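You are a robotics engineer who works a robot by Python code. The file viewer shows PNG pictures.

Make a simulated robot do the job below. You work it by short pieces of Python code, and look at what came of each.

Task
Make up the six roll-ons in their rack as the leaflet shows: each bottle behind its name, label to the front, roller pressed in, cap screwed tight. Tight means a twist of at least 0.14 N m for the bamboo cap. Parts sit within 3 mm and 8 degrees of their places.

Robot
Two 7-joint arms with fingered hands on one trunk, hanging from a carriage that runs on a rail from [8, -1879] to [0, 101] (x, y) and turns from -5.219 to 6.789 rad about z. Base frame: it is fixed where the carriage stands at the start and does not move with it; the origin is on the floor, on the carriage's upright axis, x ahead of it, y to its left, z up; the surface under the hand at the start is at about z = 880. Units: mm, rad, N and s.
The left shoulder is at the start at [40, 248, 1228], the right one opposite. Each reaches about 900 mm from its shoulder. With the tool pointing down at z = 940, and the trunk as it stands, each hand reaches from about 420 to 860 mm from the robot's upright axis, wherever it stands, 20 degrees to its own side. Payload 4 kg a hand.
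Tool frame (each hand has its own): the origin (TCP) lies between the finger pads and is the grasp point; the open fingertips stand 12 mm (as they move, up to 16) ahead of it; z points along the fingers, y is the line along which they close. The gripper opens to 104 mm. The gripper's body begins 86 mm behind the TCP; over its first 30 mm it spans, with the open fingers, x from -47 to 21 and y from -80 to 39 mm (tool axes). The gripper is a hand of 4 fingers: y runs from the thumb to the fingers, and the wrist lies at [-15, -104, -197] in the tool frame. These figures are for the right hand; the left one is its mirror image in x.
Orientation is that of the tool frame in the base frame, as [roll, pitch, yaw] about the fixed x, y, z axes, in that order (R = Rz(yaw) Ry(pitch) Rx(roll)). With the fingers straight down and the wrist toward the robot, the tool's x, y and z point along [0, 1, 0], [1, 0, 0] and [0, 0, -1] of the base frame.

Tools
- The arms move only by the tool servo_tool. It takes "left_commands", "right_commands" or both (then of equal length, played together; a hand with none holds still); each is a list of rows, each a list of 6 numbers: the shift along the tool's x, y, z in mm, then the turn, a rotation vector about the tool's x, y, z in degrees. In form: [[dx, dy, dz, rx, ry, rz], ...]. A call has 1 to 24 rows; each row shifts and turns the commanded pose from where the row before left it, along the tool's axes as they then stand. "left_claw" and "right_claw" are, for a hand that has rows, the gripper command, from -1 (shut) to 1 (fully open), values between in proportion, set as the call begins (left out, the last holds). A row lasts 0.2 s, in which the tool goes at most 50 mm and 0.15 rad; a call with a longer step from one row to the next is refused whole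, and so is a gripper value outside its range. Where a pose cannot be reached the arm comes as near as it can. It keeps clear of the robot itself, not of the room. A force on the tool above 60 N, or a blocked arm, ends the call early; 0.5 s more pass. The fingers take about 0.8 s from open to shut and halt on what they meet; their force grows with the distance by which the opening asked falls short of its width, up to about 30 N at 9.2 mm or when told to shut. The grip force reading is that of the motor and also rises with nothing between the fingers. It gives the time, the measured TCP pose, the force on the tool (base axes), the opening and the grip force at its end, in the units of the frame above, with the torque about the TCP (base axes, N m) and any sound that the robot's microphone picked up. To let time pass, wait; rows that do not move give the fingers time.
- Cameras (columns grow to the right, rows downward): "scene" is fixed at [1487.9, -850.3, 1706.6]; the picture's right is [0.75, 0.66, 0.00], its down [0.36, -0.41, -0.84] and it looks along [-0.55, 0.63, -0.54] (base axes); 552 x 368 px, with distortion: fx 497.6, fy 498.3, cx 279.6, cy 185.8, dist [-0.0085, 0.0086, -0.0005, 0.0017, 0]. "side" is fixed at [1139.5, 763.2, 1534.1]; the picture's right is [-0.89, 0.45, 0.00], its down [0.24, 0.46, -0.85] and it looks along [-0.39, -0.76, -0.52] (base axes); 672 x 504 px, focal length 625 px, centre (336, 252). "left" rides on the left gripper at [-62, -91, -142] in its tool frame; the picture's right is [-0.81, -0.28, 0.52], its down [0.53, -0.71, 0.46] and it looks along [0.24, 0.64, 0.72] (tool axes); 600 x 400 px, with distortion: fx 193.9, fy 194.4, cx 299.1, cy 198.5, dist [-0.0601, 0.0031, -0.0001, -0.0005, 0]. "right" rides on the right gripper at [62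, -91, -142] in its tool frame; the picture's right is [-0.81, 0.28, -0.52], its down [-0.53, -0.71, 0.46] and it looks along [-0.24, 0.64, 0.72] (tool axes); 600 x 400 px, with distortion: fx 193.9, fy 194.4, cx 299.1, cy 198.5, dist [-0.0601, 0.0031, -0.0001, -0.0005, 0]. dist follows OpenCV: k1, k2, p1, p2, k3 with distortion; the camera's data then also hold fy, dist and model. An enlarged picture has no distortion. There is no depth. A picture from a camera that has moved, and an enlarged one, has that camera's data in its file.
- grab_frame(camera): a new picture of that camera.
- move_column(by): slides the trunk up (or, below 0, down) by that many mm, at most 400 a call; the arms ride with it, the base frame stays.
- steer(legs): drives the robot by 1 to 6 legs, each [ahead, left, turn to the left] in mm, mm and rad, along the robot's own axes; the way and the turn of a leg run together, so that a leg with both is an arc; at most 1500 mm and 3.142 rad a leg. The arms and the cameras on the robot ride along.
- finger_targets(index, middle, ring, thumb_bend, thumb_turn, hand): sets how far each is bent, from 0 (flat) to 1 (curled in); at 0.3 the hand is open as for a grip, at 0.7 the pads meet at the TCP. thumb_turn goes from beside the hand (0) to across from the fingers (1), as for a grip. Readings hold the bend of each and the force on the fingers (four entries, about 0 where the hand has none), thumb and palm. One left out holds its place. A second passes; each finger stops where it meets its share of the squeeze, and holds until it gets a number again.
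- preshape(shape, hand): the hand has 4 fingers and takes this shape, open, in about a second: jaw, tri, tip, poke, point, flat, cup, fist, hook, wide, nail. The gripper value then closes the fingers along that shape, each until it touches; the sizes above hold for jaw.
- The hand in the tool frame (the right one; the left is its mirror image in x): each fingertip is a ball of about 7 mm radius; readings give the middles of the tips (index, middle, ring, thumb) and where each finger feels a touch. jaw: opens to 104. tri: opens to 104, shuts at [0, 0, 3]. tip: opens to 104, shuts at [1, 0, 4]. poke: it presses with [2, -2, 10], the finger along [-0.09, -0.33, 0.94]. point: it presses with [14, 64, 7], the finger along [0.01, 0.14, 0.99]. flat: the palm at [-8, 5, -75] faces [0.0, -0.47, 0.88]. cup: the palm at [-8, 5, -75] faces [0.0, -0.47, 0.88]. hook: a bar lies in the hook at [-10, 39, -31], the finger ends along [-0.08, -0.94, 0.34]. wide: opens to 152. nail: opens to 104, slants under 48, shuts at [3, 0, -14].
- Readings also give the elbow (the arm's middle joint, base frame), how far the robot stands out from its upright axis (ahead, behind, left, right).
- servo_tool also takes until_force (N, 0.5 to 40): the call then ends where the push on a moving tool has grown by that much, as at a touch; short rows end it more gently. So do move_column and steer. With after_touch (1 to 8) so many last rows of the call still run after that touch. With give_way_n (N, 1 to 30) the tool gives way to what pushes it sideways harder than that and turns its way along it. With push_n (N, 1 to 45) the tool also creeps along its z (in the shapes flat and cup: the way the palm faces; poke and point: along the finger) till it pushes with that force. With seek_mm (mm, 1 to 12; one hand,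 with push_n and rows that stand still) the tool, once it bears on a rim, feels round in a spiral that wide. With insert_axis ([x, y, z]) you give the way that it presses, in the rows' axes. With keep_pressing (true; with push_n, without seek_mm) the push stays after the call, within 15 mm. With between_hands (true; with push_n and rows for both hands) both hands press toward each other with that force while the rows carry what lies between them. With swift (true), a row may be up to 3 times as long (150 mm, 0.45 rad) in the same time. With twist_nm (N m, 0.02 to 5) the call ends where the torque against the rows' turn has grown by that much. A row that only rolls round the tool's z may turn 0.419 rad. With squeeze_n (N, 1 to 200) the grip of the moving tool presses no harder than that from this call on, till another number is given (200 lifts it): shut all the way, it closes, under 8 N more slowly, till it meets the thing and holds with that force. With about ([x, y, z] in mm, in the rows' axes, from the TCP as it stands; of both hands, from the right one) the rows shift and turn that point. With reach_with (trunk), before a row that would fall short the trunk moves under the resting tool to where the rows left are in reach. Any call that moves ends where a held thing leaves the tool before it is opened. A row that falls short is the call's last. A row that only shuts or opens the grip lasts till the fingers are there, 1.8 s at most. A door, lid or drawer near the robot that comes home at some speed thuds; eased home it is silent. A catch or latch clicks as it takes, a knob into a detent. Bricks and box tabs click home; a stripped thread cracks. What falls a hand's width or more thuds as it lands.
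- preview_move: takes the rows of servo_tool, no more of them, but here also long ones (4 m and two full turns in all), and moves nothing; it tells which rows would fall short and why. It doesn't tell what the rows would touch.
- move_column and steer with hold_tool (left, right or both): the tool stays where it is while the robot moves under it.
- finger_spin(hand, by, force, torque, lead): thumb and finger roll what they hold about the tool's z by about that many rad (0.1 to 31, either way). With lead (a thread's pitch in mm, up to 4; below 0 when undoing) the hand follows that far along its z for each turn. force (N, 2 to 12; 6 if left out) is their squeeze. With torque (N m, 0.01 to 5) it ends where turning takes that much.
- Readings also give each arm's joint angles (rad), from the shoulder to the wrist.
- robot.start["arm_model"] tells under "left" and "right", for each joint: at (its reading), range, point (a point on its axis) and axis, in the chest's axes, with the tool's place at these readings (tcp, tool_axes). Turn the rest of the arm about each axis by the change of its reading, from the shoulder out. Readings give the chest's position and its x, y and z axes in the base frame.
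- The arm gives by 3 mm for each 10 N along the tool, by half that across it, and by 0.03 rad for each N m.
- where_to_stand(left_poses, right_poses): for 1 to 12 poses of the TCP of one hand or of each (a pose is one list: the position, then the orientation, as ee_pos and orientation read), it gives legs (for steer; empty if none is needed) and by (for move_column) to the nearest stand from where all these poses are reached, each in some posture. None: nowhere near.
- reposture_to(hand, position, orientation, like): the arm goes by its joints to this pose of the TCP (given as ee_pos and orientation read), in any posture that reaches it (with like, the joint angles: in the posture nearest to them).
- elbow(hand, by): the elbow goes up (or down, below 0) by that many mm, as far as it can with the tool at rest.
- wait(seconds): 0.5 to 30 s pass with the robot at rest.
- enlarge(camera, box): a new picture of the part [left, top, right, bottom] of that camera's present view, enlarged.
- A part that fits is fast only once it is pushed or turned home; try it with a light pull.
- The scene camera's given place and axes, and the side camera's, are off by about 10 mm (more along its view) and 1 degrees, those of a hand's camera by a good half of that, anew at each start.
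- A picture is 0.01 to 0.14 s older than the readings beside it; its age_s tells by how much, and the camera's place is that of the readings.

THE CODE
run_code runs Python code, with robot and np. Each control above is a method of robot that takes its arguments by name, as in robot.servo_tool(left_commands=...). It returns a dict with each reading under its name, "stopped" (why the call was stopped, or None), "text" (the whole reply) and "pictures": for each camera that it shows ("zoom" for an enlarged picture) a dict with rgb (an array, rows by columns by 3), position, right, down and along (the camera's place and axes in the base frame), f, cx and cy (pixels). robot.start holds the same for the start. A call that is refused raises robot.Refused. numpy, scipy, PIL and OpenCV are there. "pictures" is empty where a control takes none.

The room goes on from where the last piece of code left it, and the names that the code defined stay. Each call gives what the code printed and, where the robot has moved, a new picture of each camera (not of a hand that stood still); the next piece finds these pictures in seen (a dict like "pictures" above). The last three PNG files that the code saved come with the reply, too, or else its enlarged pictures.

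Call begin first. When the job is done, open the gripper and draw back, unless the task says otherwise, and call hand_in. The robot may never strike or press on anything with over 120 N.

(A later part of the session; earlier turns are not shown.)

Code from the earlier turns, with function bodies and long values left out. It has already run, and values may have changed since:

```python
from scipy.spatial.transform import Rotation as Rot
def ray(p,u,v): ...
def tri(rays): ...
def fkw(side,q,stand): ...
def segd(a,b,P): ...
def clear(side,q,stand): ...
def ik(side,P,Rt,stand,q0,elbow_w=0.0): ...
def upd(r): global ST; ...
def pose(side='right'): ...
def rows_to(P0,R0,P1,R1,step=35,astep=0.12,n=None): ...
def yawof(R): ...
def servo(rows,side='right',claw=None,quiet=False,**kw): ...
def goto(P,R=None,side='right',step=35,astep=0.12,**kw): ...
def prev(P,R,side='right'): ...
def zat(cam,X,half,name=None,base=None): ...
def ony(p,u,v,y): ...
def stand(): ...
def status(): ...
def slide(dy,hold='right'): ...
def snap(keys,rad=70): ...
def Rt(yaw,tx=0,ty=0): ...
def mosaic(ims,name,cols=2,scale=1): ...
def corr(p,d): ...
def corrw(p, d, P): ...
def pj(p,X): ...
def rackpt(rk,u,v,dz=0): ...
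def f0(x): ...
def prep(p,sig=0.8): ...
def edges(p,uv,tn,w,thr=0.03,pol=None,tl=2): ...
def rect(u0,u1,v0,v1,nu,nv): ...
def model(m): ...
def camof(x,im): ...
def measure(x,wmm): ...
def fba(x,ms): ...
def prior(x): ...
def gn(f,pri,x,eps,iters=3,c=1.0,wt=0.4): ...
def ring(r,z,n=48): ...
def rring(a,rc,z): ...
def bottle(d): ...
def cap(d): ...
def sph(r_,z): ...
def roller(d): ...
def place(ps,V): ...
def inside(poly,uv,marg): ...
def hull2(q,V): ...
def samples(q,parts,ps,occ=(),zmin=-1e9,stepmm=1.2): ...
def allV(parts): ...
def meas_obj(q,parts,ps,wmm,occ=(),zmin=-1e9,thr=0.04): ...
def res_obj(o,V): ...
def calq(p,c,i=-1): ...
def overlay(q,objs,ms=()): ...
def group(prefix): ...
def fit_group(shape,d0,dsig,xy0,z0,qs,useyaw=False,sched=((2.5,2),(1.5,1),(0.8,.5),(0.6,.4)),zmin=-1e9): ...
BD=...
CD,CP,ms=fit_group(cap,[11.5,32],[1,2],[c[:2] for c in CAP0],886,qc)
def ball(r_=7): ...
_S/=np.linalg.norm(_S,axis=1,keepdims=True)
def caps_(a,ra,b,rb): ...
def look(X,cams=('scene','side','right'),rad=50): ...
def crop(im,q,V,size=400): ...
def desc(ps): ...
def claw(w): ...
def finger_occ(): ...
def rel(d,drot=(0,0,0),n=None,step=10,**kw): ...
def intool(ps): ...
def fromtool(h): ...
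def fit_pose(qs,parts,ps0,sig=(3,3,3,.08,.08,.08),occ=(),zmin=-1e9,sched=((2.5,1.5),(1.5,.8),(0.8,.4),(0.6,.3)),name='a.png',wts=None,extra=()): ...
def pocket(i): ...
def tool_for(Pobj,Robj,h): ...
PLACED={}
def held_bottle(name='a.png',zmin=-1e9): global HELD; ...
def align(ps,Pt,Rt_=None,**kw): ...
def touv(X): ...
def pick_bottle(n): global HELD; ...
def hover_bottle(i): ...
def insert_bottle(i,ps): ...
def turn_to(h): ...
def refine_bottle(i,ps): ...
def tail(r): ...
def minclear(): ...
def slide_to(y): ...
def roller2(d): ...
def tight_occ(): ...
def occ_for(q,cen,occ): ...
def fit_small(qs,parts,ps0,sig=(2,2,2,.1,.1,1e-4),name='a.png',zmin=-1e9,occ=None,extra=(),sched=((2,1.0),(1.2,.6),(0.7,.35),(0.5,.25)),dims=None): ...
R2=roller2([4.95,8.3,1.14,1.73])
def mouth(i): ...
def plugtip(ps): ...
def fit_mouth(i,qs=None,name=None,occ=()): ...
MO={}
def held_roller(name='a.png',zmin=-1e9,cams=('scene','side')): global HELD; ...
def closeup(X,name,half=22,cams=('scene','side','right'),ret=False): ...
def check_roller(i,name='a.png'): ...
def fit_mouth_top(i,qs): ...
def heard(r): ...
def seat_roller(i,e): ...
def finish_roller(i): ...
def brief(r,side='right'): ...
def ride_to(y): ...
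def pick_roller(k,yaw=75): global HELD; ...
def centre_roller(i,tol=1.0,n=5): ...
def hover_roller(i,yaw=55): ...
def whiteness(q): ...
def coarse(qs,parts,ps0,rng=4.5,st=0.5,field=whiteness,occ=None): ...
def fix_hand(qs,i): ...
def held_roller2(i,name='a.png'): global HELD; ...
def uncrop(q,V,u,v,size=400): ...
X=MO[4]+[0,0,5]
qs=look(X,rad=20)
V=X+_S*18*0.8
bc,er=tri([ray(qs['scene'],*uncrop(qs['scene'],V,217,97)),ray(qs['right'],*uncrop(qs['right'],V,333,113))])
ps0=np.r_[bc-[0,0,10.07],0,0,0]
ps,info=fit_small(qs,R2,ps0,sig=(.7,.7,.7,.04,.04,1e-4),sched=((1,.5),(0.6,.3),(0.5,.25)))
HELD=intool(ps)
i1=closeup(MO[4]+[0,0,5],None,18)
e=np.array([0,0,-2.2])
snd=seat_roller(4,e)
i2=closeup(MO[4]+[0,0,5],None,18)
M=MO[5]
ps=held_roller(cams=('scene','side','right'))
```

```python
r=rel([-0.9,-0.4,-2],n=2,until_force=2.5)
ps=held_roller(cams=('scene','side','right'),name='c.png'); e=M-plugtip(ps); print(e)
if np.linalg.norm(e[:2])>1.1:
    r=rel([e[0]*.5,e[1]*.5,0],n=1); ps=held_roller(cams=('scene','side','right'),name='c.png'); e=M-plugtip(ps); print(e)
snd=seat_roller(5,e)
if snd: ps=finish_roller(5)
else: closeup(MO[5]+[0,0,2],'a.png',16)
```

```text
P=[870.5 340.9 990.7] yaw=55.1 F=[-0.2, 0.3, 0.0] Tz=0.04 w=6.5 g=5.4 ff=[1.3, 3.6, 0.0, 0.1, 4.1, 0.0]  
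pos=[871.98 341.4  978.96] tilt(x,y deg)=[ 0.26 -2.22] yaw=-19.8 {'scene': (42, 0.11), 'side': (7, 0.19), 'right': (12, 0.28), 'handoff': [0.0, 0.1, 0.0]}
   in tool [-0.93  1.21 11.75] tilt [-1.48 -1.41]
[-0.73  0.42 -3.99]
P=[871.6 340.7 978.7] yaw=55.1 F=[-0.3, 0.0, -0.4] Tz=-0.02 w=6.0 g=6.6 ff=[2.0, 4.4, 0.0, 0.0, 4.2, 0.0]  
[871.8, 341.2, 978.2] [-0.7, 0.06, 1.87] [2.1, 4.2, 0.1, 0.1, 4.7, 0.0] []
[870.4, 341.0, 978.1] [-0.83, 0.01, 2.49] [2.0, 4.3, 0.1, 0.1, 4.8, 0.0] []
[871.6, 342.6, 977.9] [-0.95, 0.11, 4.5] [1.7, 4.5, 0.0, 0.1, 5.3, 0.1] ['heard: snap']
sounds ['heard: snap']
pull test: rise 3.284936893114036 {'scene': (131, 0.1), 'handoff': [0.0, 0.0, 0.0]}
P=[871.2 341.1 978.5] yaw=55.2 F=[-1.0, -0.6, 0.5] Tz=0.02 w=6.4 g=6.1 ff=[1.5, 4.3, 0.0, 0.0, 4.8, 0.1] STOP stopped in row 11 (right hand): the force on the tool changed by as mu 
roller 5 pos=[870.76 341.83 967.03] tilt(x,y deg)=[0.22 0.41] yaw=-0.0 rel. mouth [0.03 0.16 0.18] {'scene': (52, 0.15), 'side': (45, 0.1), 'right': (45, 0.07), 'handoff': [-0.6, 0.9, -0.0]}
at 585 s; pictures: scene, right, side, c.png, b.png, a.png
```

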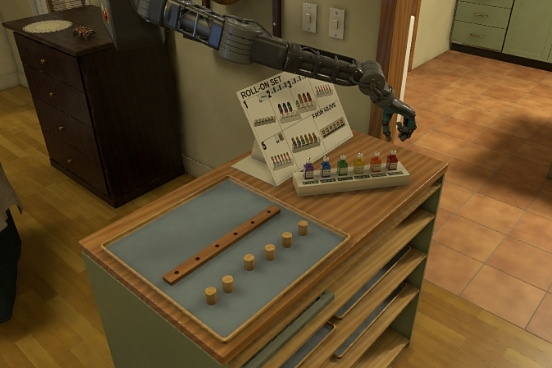

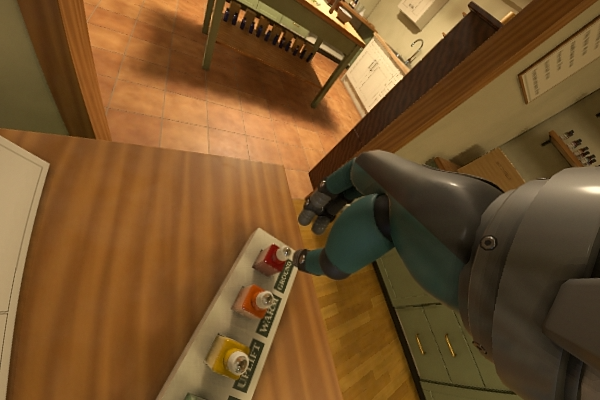

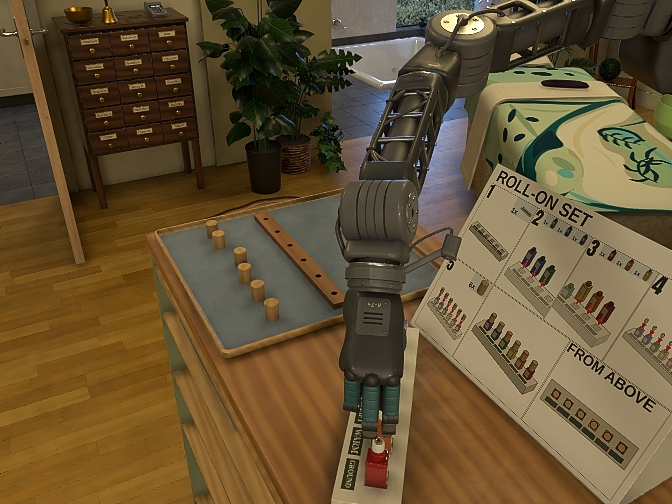

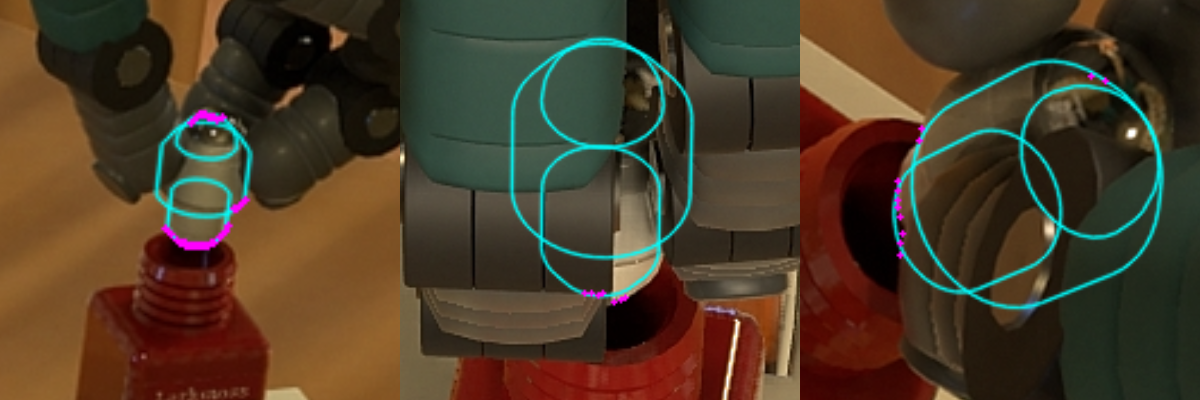

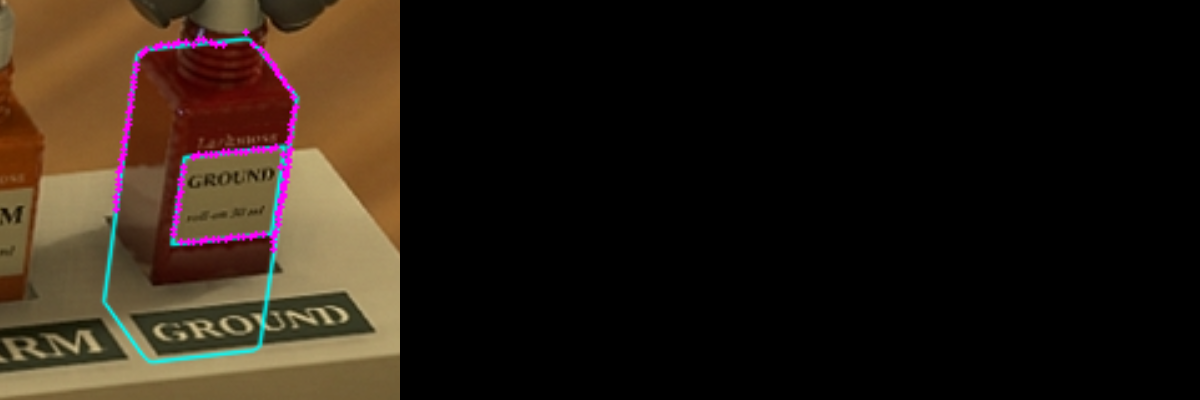

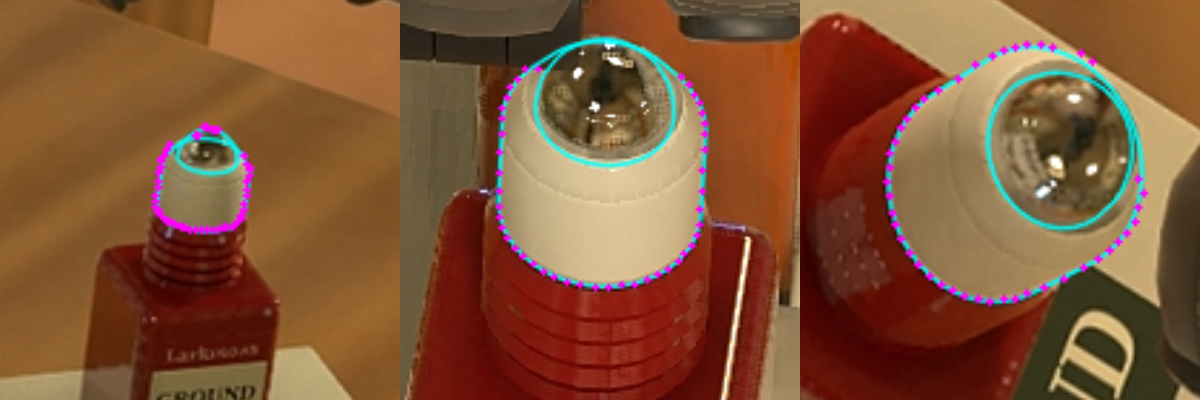

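```python
CPARTS=cap(CD); CAPS_LEFT=set(range(6)); CAPPED={}
def held_cap(name='a.png',cams=('scene','side','right'),zmin=-1e9,extra_occ=()):
    global HELD
    ps0=fromtool(HELD); qs=look(ps0[:3]+[0,0,14],rad=36,cams=cams)
    ps,info=fit_pose(qs,CPARTS,ps0,sig=(2,2,2,.05,.05,1e-4),occ=finger_occ()+list(extra_occ),name=name,zmin=zmin)
    print(desc(ps),info); HELD=intool(ps); print('   in tool',HELD[0],'tilt',np.degrees(HELD[1][:2,2])); return ps
def pick_cap(k,yaw=60):
    global HELD
    b=CP[k]; others=[place(CP[j],allV(CPARTS)) for j in CAPS_LEFT if j!=k]
    r=goto((b[0],b[1],975),Rt(yaw),claw=claw(35),quiet=True); status(); assert not r['stopped']
    r=goto((b[0],b[1],938),Rt(yaw),step=10); assert 31<r['right_gripper_width']<39
    for it in range(3):
        qs=look(b[:3]+[0,0,16],cams=('right',),rad=36)
        ps,info=fit_pose(qs,CPARTS,b,sig=(2,2,.05,1e-4,1e-4,1e-4),occ=finger_occ(),name=None); P,R=pose(); d=ps[:3]-P; print('offset',d,info); assert np.abs(d[:2]).max()<5
        if np.linalg.norm(d[:2])<1.0: break
        r=rel([d[0]*.7,d[1]*.7,0],n=2,quiet=True)
    r=rel([0,0,914.5-pose()[0][2]],step=3,until_force=2.5); assert not r['stopped']
    r=servo([[0]*6]*2,claw=-1,squeeze_n=9,quiet=True); r=upd(robot.wait(seconds=0.6)); brief(r); print(r['right_fingertips'])
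    assert r['right_grasp_force']>5 and r['right_gripper_width']>12
    HELD=intool(b); CAPS_LEFT.discard(k)
    r=rel([0,0,8],n=3,quiet=True); r=rel([0,0,42],n=3)
    ps=held_cap(name='c.png')
    r=rel([0,0,1035-pose()[0][2]],step=25,quiet=True)
    return ps
r=goto((820,120,1030),Rt(56)); turn_to(0.8); r=goto((830,0,1020),Rt(58)); slide_to(0)
r=upd(robot.move_column(by=-30,hold_tool='right')); status()
ps=pick_cap(5)
```

```text
P=[ 819.8  117.4 1030.4] yaw=55.6 F=[0.2, -0.1, -0.2] Tz=0.01 w=24.7 g=0.1 ff=[0.0, 0.0, 0.0, 0.1, 0.1, 0.0]  
stand [  84.8    0.8 1361.9] q [1.241, 1.269, -1.511, 1.22, 1.784, -0.677, -0.353] elbow [506.4, -184.0, 1324.5] {'upper': 295, 'fore': 243, 'hand': 226, 'cam': 207} Lelbow [-162.6, 603.2, 1293.9]
P=[ 829.     0.5 1019.8] yaw=58.1 F=[0.0, -0.9, -0.1] Tz=0.02 w=24.7 g=0.0 ff=[0.0, 0.0, 0.0, 0.0, 0.1, 0.0]  
P=[ 829.1   -0.  1019.7] yaw=57.9 F=[0.4, -0.5, 0.3] Tz=-0.01 w=24.7 g=0.2 ff=[0.0, 0.0, 0.0, 0.0, 0.0, 0.0]  
stand [  -1.7    0.8 1364.2] q [1.147, 1.29, -1.431, 1.154, 1.906, -0.693, -0.552] elbow [500.6, -277.3, 1319.9] {'upper': 366, 'fore': 317, 'hand': 239, 'cam': 240} Lelbow [-162.6, 520.4, 1293.7]
>> 
stand [  -1.4    0.8 1335.5] q [1.192, 1.319, -1.421, 1.192, 1.868, -0.74, -0.506] elbow [497.3, -283.7, 1296.3] {'upper': 358, 'fore': 315, 'hand': 238, 'cam': 239} Lelbow [-162.3, 516.5, 1267.1]
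stand [  -1.4    0.8 1335.5] q [1.063, 1.29, -1.37, 1.011, 2.093, -0.745, -0.826] elbow [497.5, -278.7, 1283.2] {'upper': 352, 'fore': 333, 'hand': 250, 'cam': 263} Lelbow [-162.3, 516.5, 1267.1]
P=[846.  -49.5 938.8] yaw=59.8 F=[0.3, 0.5, -0.5] Tz=0.03 w=35.0 g=0.0 ff=[0.0, 0.0, 0.0, 0.1, 0.0, 0.1]  
offset [ -2.02   0.25 -53.39] {'right': (57, 0.1), 'handoff': [-0.0, -0.0, -0.0]}
offset [ -0.75  -1.67 -53.09] {'right': (54, 0.08), 'handoff': [0.0, -0.0, -0.0]}
offset [  1.33  -0.62 -53.09] {'right': (53, 0.08), 'handoff': [0.0, -0.0, -0.0]}
P=[844.9 -51.  915.9] yaw=59.8 F=[0.6, 0.3, -0.3] Tz=-0.01 w=35.0 g=0.0 ff=[0.0, 0.1, 0.1, 0.1, 0.0, 0.0]  
P=[844.8 -50.7 916.2] yaw=59.9 F=[-0.6, -0.5, 0.0] Tz=0.01 w=18.7 g=8.7 ff=[3.9, 4.3, 0.1, 0.0, 8.2, 0.0]  
[[8.7, 15.6, 4.3], [-9.0, 17.3, 4.0], [-24.7, -6.0, -64.8], [-0.1, -16.0, 3.0]]
P=[845.9 -51.4 964.7] yaw=59.8 F=[0.1, 0.3, -0.5] Tz=-0.03 w=18.7 g=8.9 ff=[3.9, 4.6, 0.0, 0.0, 8.1, 0.1]  
pos=[846.17 -48.41 934.74] tilt(x,y deg)=[0.12 0.2 ] yaw=-0.1 {'scene': (49, 0.08), 'side': (35, 0.03), 'right': (28, 0.05), 'handoff': [-0.1, 0.1, 0.0]}
   in tool [ 1.3   2.77 29.96] tilt [-0.06  0.14]
at 607 s; pictures: scene, right, left, side, c.png
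```

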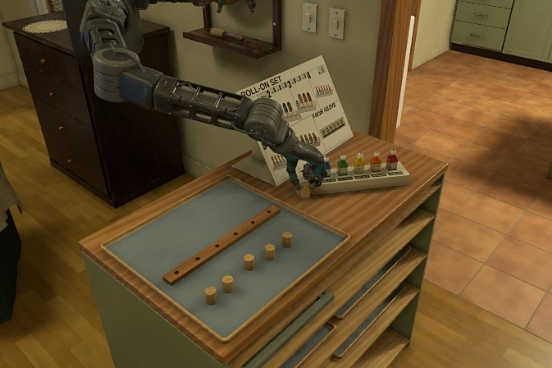

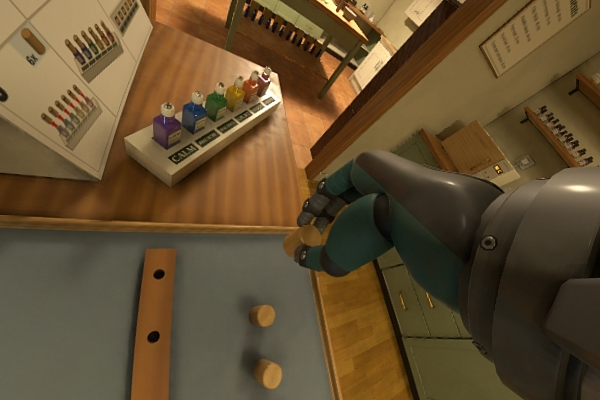

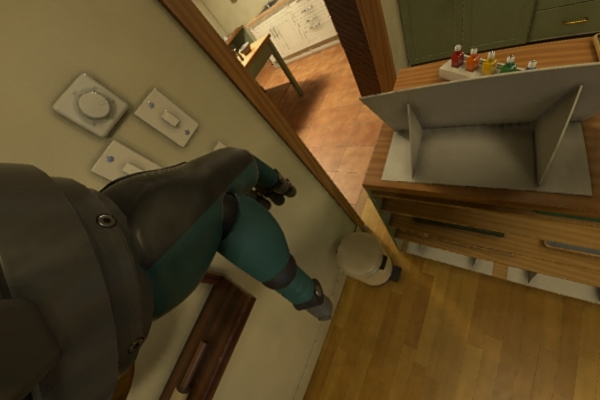

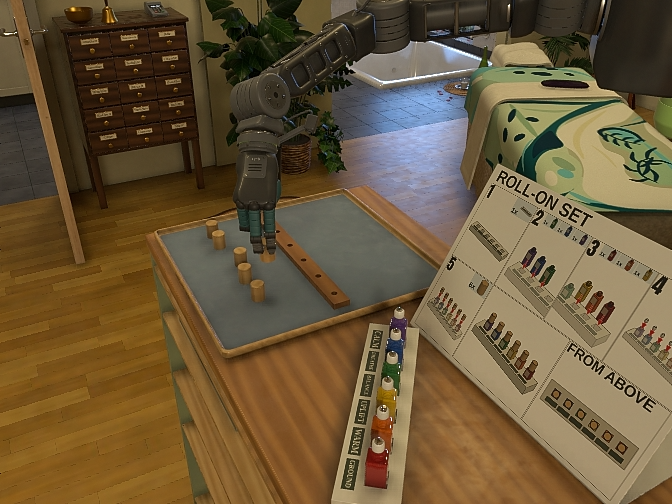

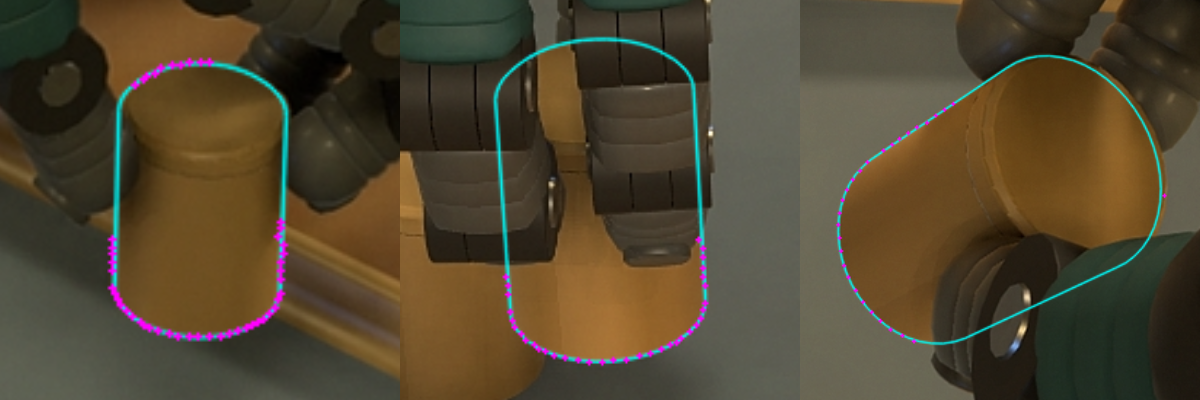

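```python
def axis_xy(i): return place(PLACED[i],np.array([[0,0,BD[4]]]))[0]
def hover_cap(i,yaw):
    M=axis_xy(i); R1=Rt(yaw); off=R1@HELD[0]
    r=goto((M[0]-off[0],M[1]-off[1],1035),R1); status(); assert minclear()>120 and not r['stopped']
    r=goto((M[0]-off[0],M[1]-off[1],989-off[2]),R1,step=8,quiet=True)
    ps=held_cap(); print('err',M-ps[:3])
    for k in range(4):
        e=M-ps[:3]; tilt=np.degrees(np.linalg.norm(Rot.from_rotvec(ps[3:]).as_matrix()[:2,2]))
        if np.linalg.norm(e[:2])<0.8 and tilt<1.5: break
        if tilt>=1.5: r=align(ps,[ps[0]+e[0]*.7,ps[1]+e[1]*.7,ps[2]],quiet=True)
        else: r=rel([e[0]*.6,e[1]*.6,0],n=1,quiet=True)
        ps=held_cap(); print('err',M-ps[:3])
    return ps
slide_to(30)
r=goto((760,70,1035),Rt(75))
ps=hover_cap(0,88)
P,R=pose(); prev(P-[0,0,30],Rt(10))
```

```text
P=[ 844.   -49.7 1034.6] yaw=59.9 F=[-0.6, 0.8, -0.8] Tz=-0.01 w=18.7 g=9.2 ff=[3.9, 4.5, 0.0, 0.1, 8.0, 0.1]  
stand [  30.2    0.8 1335. ] q [1.068, 1.401, -1.264, 1.089, 2.032, -0.853, -0.777] elbow [488.1, -278.8, 1303.3] {'upper': 347, 'fore': 341, 'hand': 276, 'cam': 286} Lelbow [-164.1, 549.7, 1267.3]
>> 
P=[ 761.2   69.1 1034.5] yaw=74.6 F=[-0.8, -0.7, -0.2] Tz=0.0 w=18.7 g=9.4 ff=[3.7, 4.5, 0.0, 0.1, 8.0, 0.1]  
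P=[ 714.2  134.  1035.4] yaw=88.5 F=[0.7, 0.5, 0.2] Tz=0.0 w=18.7 g=9.1 ff=[3.7, 4.6, 0.0, 0.0, 7.9, 0.1]  
stand [  29.6    0.8 1333.6] q [1.143, 1.265, -1.299, 1.442, 1.892, -0.904, -0.756] elbow [501.5, -238.3, 1290.0] {'upper': 321, 'fore': 228, 'hand': 135, 'cam': 151} Lelbow [-167.9, 551.0, 1264.9]
pos=[714.72 135.74 989.51] tilt(x,y deg)=[-0.8   0.26] yaw=28.0 {'scene': (42, 0.14), 'side': (45, 0.07), 'right': (26, 0.1), 'handoff': [-0.4, -0.4, -0.3]}
   in tool [-1.54  2.43 29.09] tilt [1.04 0.55]
err [ -2.69   1.66 -22.58]
pos=[712.22 137.01 989.08] tilt(x,y deg)=[0.57 0.32] yaw=28.1 {'scene': (45, 0.07), 'side': (45, 0.09), 'right': (26, 0.39), 'handoff': [-0.5, 1.0, 0.3]}
   in tool [-1.78  1.7  29.93] tilt [-0.33  0.66]
err [ -0.19   0.39 -22.14]
every row is in reach
right fingertips at the last pose, as now bent (base frame): [[725.0, 146.0, 985.0], [729.0, 129.0, 986.0], [711.0, 110.0, 1055.0], [694.0, 131.0, 986.0]]
at 614 s; pictures: scene, right, left, side, a.png
```

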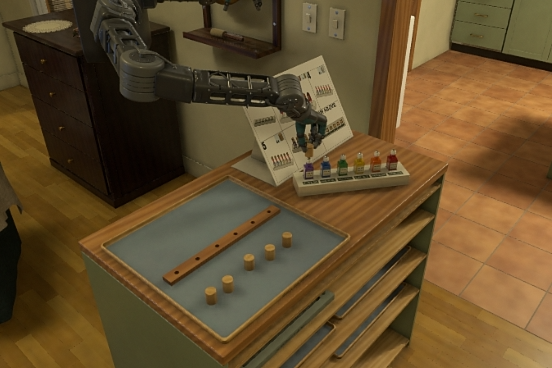

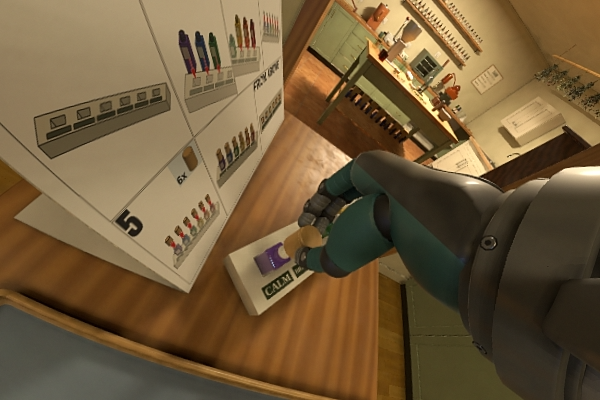

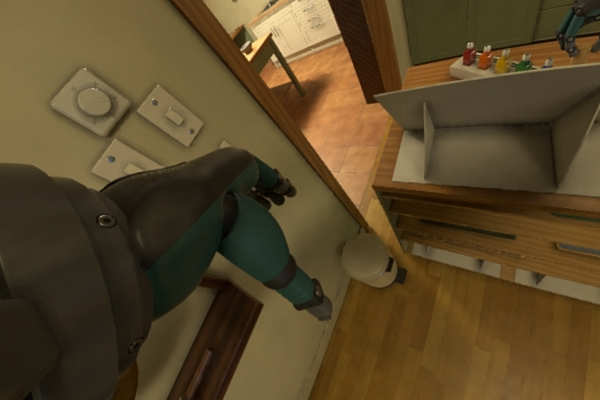

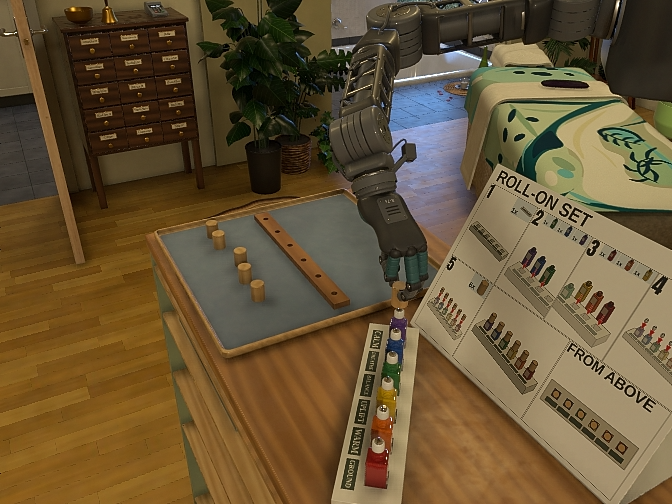

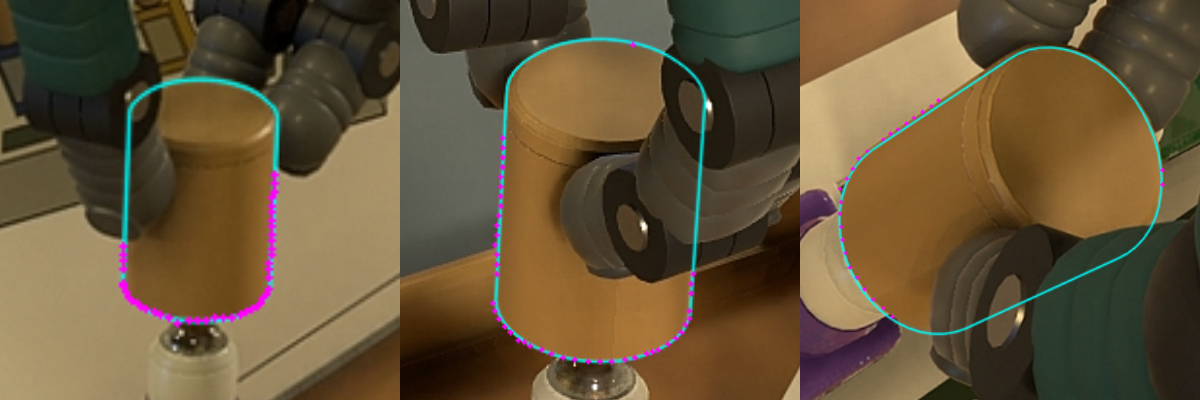

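```python
r=rel([0,0,-18],n=9,until_force=2.5)
if not r['stopped']: r=rel([0,0,-18],n=18,until_force=2.5)
ps=held_cap(); print('rel mouth',ps[:3]-axis_xy(0))
```

```text
P=[ 711.4  136.7 1000.1] yaw=88.0 F=[-0.5, 0.0, -0.2] Tz=-0.01 w=19.4 g=6.1 ff=[2.9, 3.2, 0.0, 0.1, 5.3, 0.0]  
P=[712.  134.5 991.3] yaw=87.9 F=[-0.6, -1.1, 1.3] Tz=-0.04 w=20.4 g=8.0 ff=[3.4, 4.1, 0.0, 0.0, 6.9, 0.1] STOP stopped in row 13 (right hand): the force on the tool changed by as mu 
pos=[711.83 136.58 962.05] tilt(x,y deg)=[0.61 0.43] yaw=28.0 {'scene': (42, 0.11), 'side': (43, 0.07), 'right': (28, 0.03), 'handoff': [0.1, 0.1, 0.1]}
   in tool [ 0.13  1.91 29.26] tilt [-0.36  0.77]
rel mouth [-0.2  -0.82 -4.89]
at 619 s; pictures: scene, right, side, a.png
```

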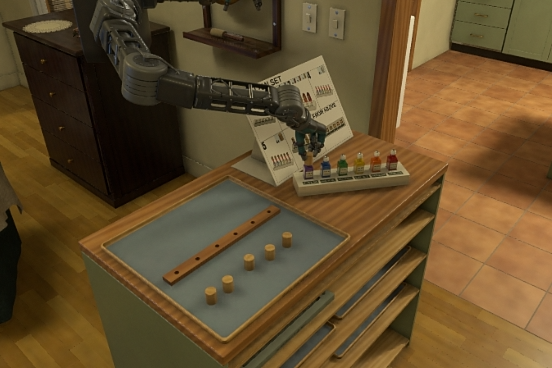

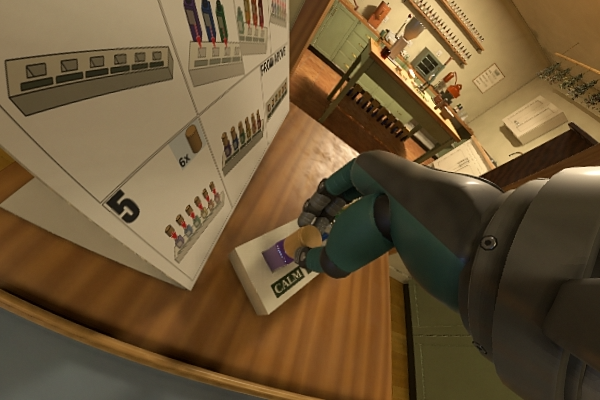

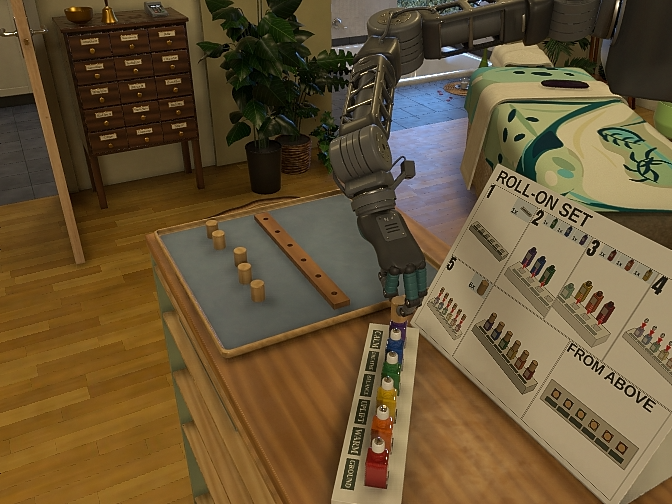

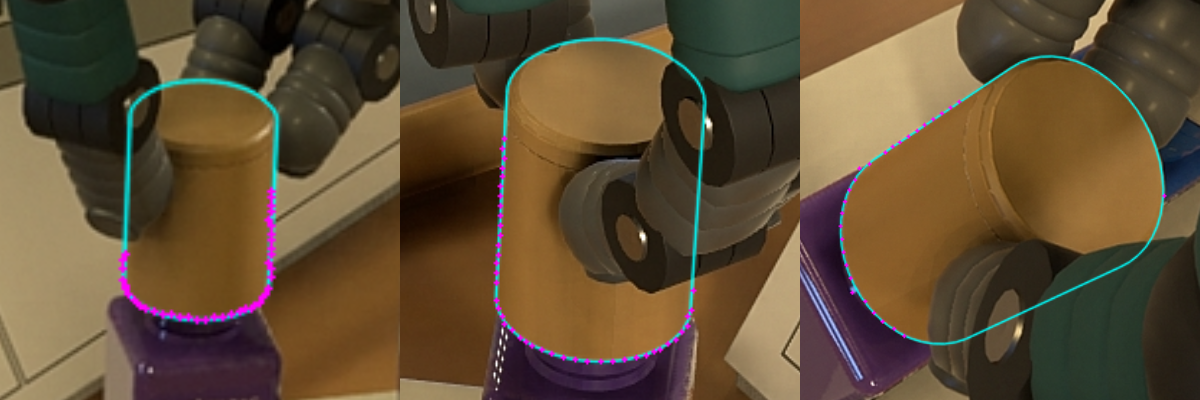

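```python
def about_axis(i):
    P,R=pose(); M=axis_xy(i); return R.T@np.array([M[0]-P[0],M[1]-P[1],0])
ab=[0,1.9,0]
r=servo([[0,0,0,0,0,4]]*18,about=ab,push_n=3,twist_nm=0.1); tail(r); status(); print(r['right_fingertips'])
ps=held_cap(); print('rel mouth',ps[:3]-axis_xy(0))
```

```text
P=[709.9 136.1 989.5] yaw=15.6 F=[0.3, -0.2, 2.2] Tz=0.03 w=19.7 g=8.9 ff=[4.6, 3.9, 0.0, 0.0, 7.0, 0.1]  
>> 
stand [  29.7    0.8 1333.6] q [1.033, 1.23, -1.319, 1.758, 0.712, -1.082, 1.292] elbow [503.6, -233.6, 1269.3] {'upper': 312, 'fore': 118, 'hand': 111, 'cam': 91} Lelbow [-167.9, 551.0, 1264.9]
[[8.1, 15.8, 3.8], [-9.1, 16.5, 3.2], [-25.5, -3.6, -66.4], [-1.5, -16.0, 3.4]]
pos=[711.08 137.16 961.73] tilt(x,y deg)=[-0.64  0.64] yaw=-44.3 {'scene': (54, 0.07), 'side': (42, 0.05), 'right': (27, 0.08), 'handoff': [0.3, 0.0, 0.2]}
   in tool [ 0.48  1.27 27.78] tilt [ 1.25 -0.12]
rel mouth [-0.95 -0.24 -5.21]
at 623 s; pictures: scene, right, side, a.png
```

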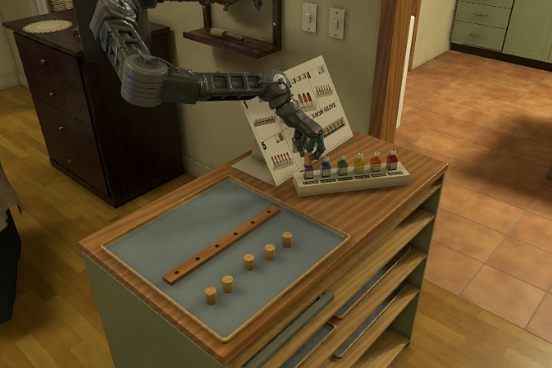

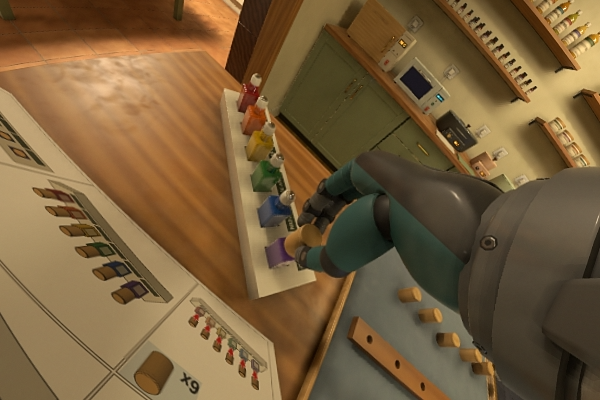

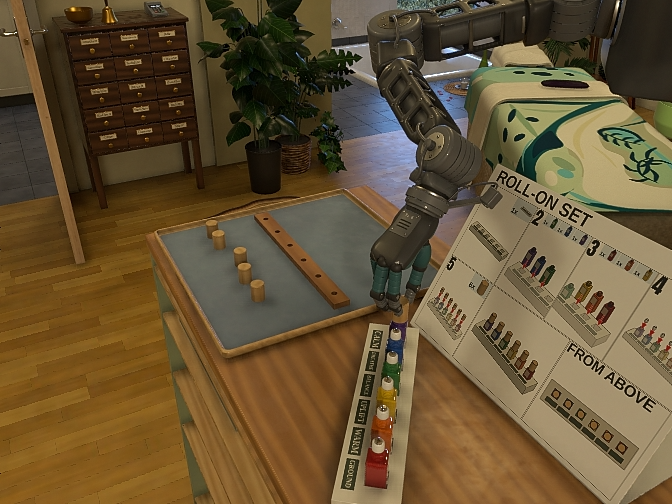

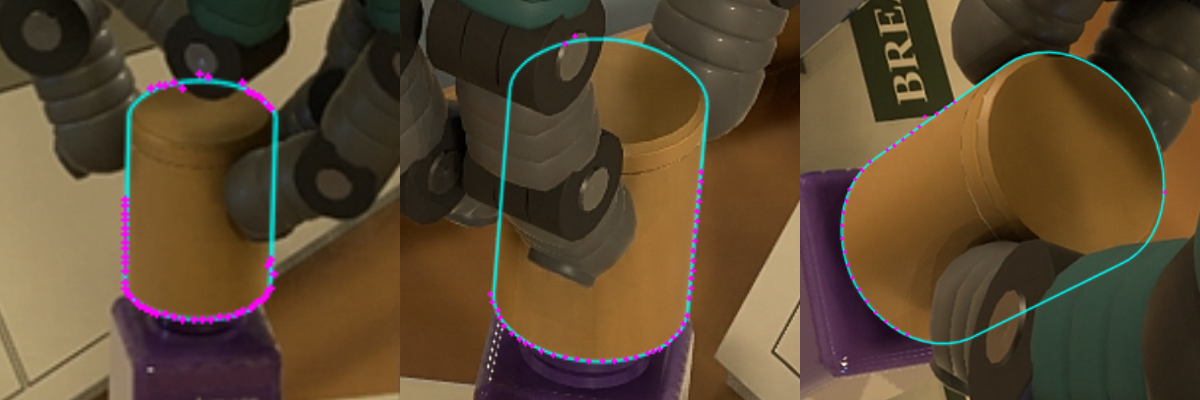

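```python
CZ=961.7
def cap_now(i,name='a.png',quiet=False):
    global CZ
    M=axis_xy(i); ps0=np.r_[M[0],M[1],CZ,0,0,0]; qs=look(ps0[:3]+[0,0,10],rad=40)
    ps,info=fit_pose(qs,CPARTS,ps0,sig=(1.5,1.5,1.5,.03,.03,1e-4),occ=finger_occ()+[place(p,allV(CPARTS)) for j,p in CAPPED.items() if j!=i],name=name); CZ=ps[2]
    if not quiet: print('cap',desc(ps),'rel',ps[:3]-M,info)
    return ps,qs
def regrip(i,yaw,sq,cen=None,depth=28.5):
    r=servo([[0]*6]*2,claw=claw(33),quiet=True)
    P,R=pose(); M=axis_xy(i) if cen is None else cen; R1=Rt(yaw); T=np.r_[M[:2],CZ+depth]-R1[:,1]*1.0
    r=goto(T,R1,astep=0.14,quiet=True); assert not r['stopped'],r['stopped']
    P,R=pose(); e=T-P
    if np.linalg.norm(e)>1.8: r=rel(e*0.6,n=1,quiet=True)
    r=servo([[0]*6]*2,claw=-1,squeeze_n=sq,quiet=True); r=upd(robot.wait(seconds=0.5)); brief(r); return r
def stroke(deg,tw,step=4,push=3):
    y0=yawof(pose()[1]); n=int(round(deg/step))
    r=servo([[0,0,0,0,0,step]]*n,about=[0,1.2,0],push_n=push,twist_nm=tw); d=y0-yawof(pose()[1]); print('turned',round(d,1),'clear',minclear()); return r,d
TOT=72
for k in range(3):
    regrip(0,90,11); r,d=stroke(72,0.09); TOT+=d; ps,qs=cap_now(0); print('total',TOT)
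    if r['stopped']: tail(r); break
```

```text
P=[712.3 136.7 990.8] yaw=90.0 F=[0.3, -0.4, -0.5] Tz=0.01 w=19.7 g=8.1 ff=[3.2, 3.0, 0.1, 0.0, 6.7, 0.0]  
P=[710.4 137.1 988.6] yaw=17.9 F=[-0.6, -0.4, 2.9] Tz=0.05 w=19.7 g=11.0 ff=[3.7, 5.8, 0.0, 0.1, 9.0, 0.0]  
turned 72.0 clear 119
cap pos=[712.34 137.62 961.27] tilt(x,y deg)=[-0.17  0.18] yaw=0.0 rel [ 0.31  0.23 -5.67] {'scene': (53, 0.09), 'side': (41, 0.06), 'right': (24, 0.5), 'handoff': [0.7, 0.4, 0.4]}
total 144.02009667923338
P=[711.2 136.7 989.6] yaw=89.9 F=[0.2, -0.3, 0.1] Tz=0.0 w=19.1 g=7.5 ff=[3.5, 3.6, 0.0, 0.1, 6.7, 0.1]  
P=[711.3 137.4 988.1] yaw=17.8 F=[1.7, -0.1, 3.1] Tz=0.05 w=17.0 g=10.8 ff=[5.6, 6.0, 0.1, 0.0, 9.6, 0.1]  
turned 72.1 clear 120
cap pos=[711.2  137.03 960.72] tilt(x,y deg)=[-0.53  0.63] yaw=0.0 rel [-0.83 -0.36 -6.22] {'scene': (51, 0.07), 'side': (41, 0.07), 'right': (24, 0.37), 'handoff': [0.1, -1.1, 0.3]}
total 216.1544177880928
P=[711.1 136.2 990.2] yaw=90.3 F=[-0.5, -0.4, 0.3] Tz=0.01 w=18.9 g=7.6 ff=[3.5, 3.7, 0.0, 0.1, 6.6, 0.0]  
P=[711.5 137.7 988.8] yaw=17.9 F=[0.9, 0.0, 1.6] Tz=0.01 w=16.6 g=11.7 ff=[6.0, 4.9, 0.0, 0.1, 10.4, 0.1]  
turned 72.3 clear 119
cap pos=[711.27 137.66 960.29] tilt(x,y deg)=[-0.62  0.71] yaw=0.0 rel [-0.76  0.26 -6.65] {'scene': (54, 0.1), 'side': (43, 0.06), 'right': (25, 0.11), 'handoff': [-0.6, -0.1, -0.4]}
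total 288.47332746727454
at 652 s; pictures: scene, right, side, a.png
```

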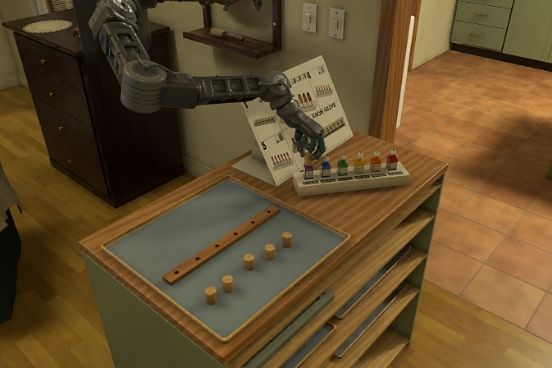

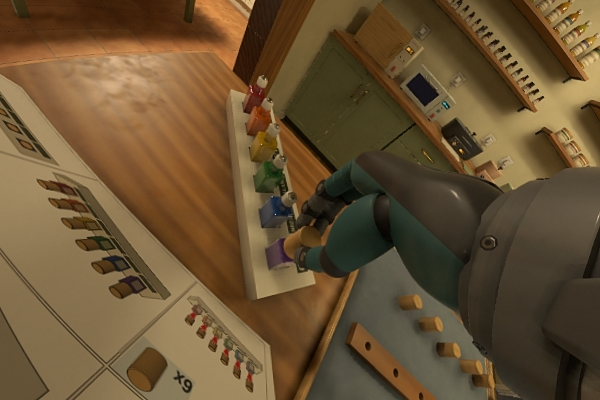

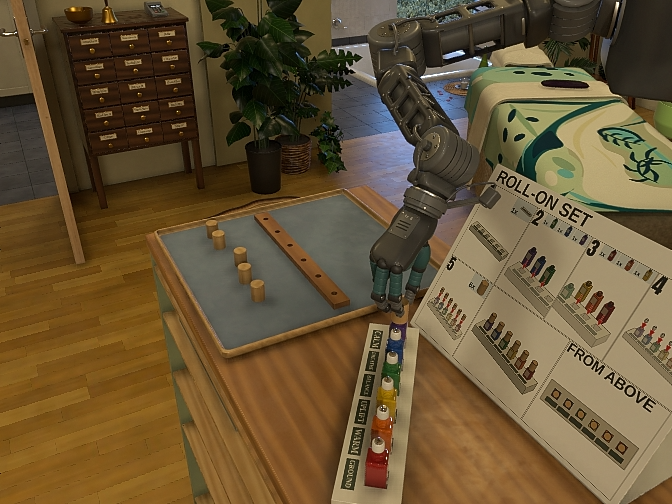

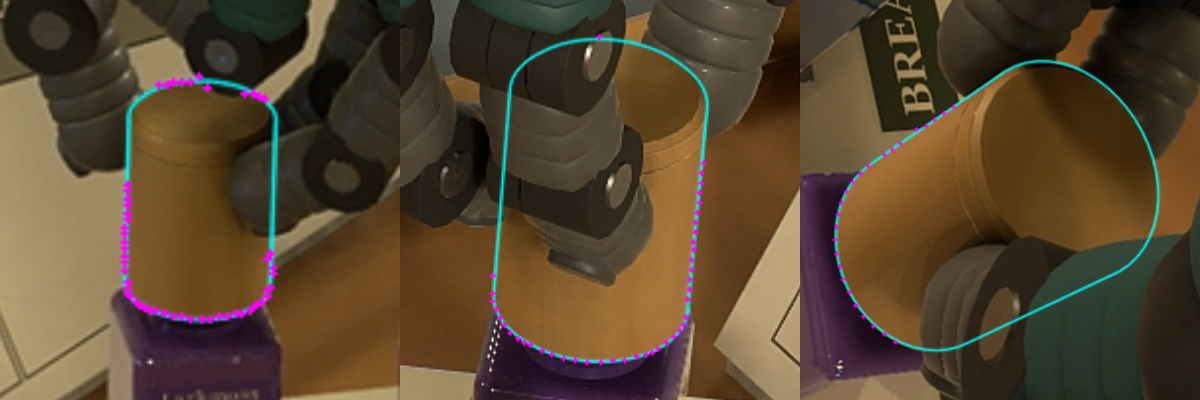

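```python
for k in range(5):
    regrip(0,90,11); r,d=stroke(72,0.09); TOT+=d; z0=CZ; ps,qs=cap_now(0); print('total',TOT)
    if r['stopped'] or z0-CZ<0.2: tail(r); break
```

```text
P=[711.4 135.4 988.7] yaw=90.3 F=[-1.2, 0.0, 1.5] Tz=0.04 w=16.9 g=8.5 ff=[2.8, 5.6, 0.0, 0.0, 8.2, 0.0]  
P=[710.5 137.4 987.1] yaw=18.2 F=[0.5, 0.1, 2.3] Tz=-0.01 w=17.2 g=10.9 ff=[4.1, 9.1, 0.1, 0.0, 11.1, 0.0]  
turned 72.1 clear 117
cap pos=[710.99 136.71 959.93] tilt(x,y deg)=[-0.52  0.08] yaw=0.0 rel [-1.04 -0.69 -7.  ] {'scene': (51, 0.09), 'side': (41, 0.06), 'right': (24, 0.06), 'handoff': [0.2, 0.5, 0.1]}
total 360.61902137378365
P=[712.8 137.2 988.6] yaw=89.9 F=[-0.3, -0.4, 0.2] Tz=0.01 w=16.7 g=7.9 ff=[2.9, 5.2, 0.0, 0.1, 7.8, 0.1]  
P=[712.7 138.3 986.7] yaw=18.1 F=[0.0, -1.7, 2.6] Tz=0.02 w=17.6 g=10.7 ff=[4.0, 7.3, 0.0, 0.1, 11.2, 0.0]  
turned 71.8 clear 117
cap pos=[711.71 138.49 959.55] tilt(x,y deg)=[-0.47  1.3 ] yaw=0.0 rel [-0.32  1.09 -7.38] {'scene': (52, 0.12), 'side': (43, 0.06), 'right': (25, 0.11), 'handoff': [0.0, -0.4, 0.1]}
total 432.4125557248664
P=[711.6 135.8 988.8] yaw=89.7 F=[0.0, 0.2, -0.7] Tz=-0.05 w=16.5 g=11.3 ff=[5.9, 5.2, 0.0, 0.1, 10.1, 0.0]  
P=[710.1 137.  987.9] yaw=17.9 F=[0.2, -0.6, 2.1] Tz=-0.02 w=16.9 g=11.3 ff=[6.1, 4.2, 0.0, 0.1, 10.1, 0.0]  
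turned 71.7 clear 116
cap pos=[711.92 137.57 958.91] tilt(x,y deg)=[-0.28  0.64] yaw=0.0 rel [-0.11  0.18 -8.03] {'scene': (53, 0.08), 'side': (42, 0.04), 'right': (25, 0.04), 'handoff': [-0.1, 0.2, -0.1]}
total 504.14728336451816
P=[712.  135.9 988. ] yaw=89.9 F=[-0.2, 0.4, -0.4] Tz=0.01 w=17.7 g=11.2 ff=[5.9, 4.0, 0.0, 0.1, 9.7, 0.0]  
P=[712.5 137.9 986.6] yaw=18.0 F=[1.0, -1.3, 3.0] Tz=0.0 w=16.8 g=11.2 ff=[7.5, 6.2, 0.0, 0.0, 10.6, 0.1]  
turned 71.9 clear 117
cap pos=[711.8  138.2  958.52] tilt(x,y deg)=[-0.26  1.17] yaw=0.0 rel [-0.23  0.81 -8.41] {'scene': (53, 0.08), 'side': (43, 0.06), 'right': (24, 0.08), 'handoff': [0.1, -0.5, 0.2]}
total 576.0537837490259
P=[711.8 137.3 988.1] yaw=90.0 F=[1.1, 1.0, 0.3] Tz=0.02 w=16.6 g=10.7 ff=[5.3, 6.2, 0.0, 0.1, 9.5, 0.0]  
P=[711.4 136.9 987. ] yaw=18.1 F=[1.0, -0.2, 1.8] Tz=0.01 w=16.5 g=11.3 ff=[5.5, 7.2, 0.1, 0.0, 9.6, 0.1]  
turned 71.9 clear 114
cap pos=[711.93 136.68 957.75] tilt(x,y deg)=[-0.07  0.19] yaw=0.0 rel [-0.1  -0.72 -9.19] {'scene': (56, 0.07), 'side': (42, 0.05), 'right': (23, 0.12), 'handoff': [-0.6, -0.4, -0.3]}
total 647.970088672695
at 701 s; pictures: scene, right, side, a.png
```

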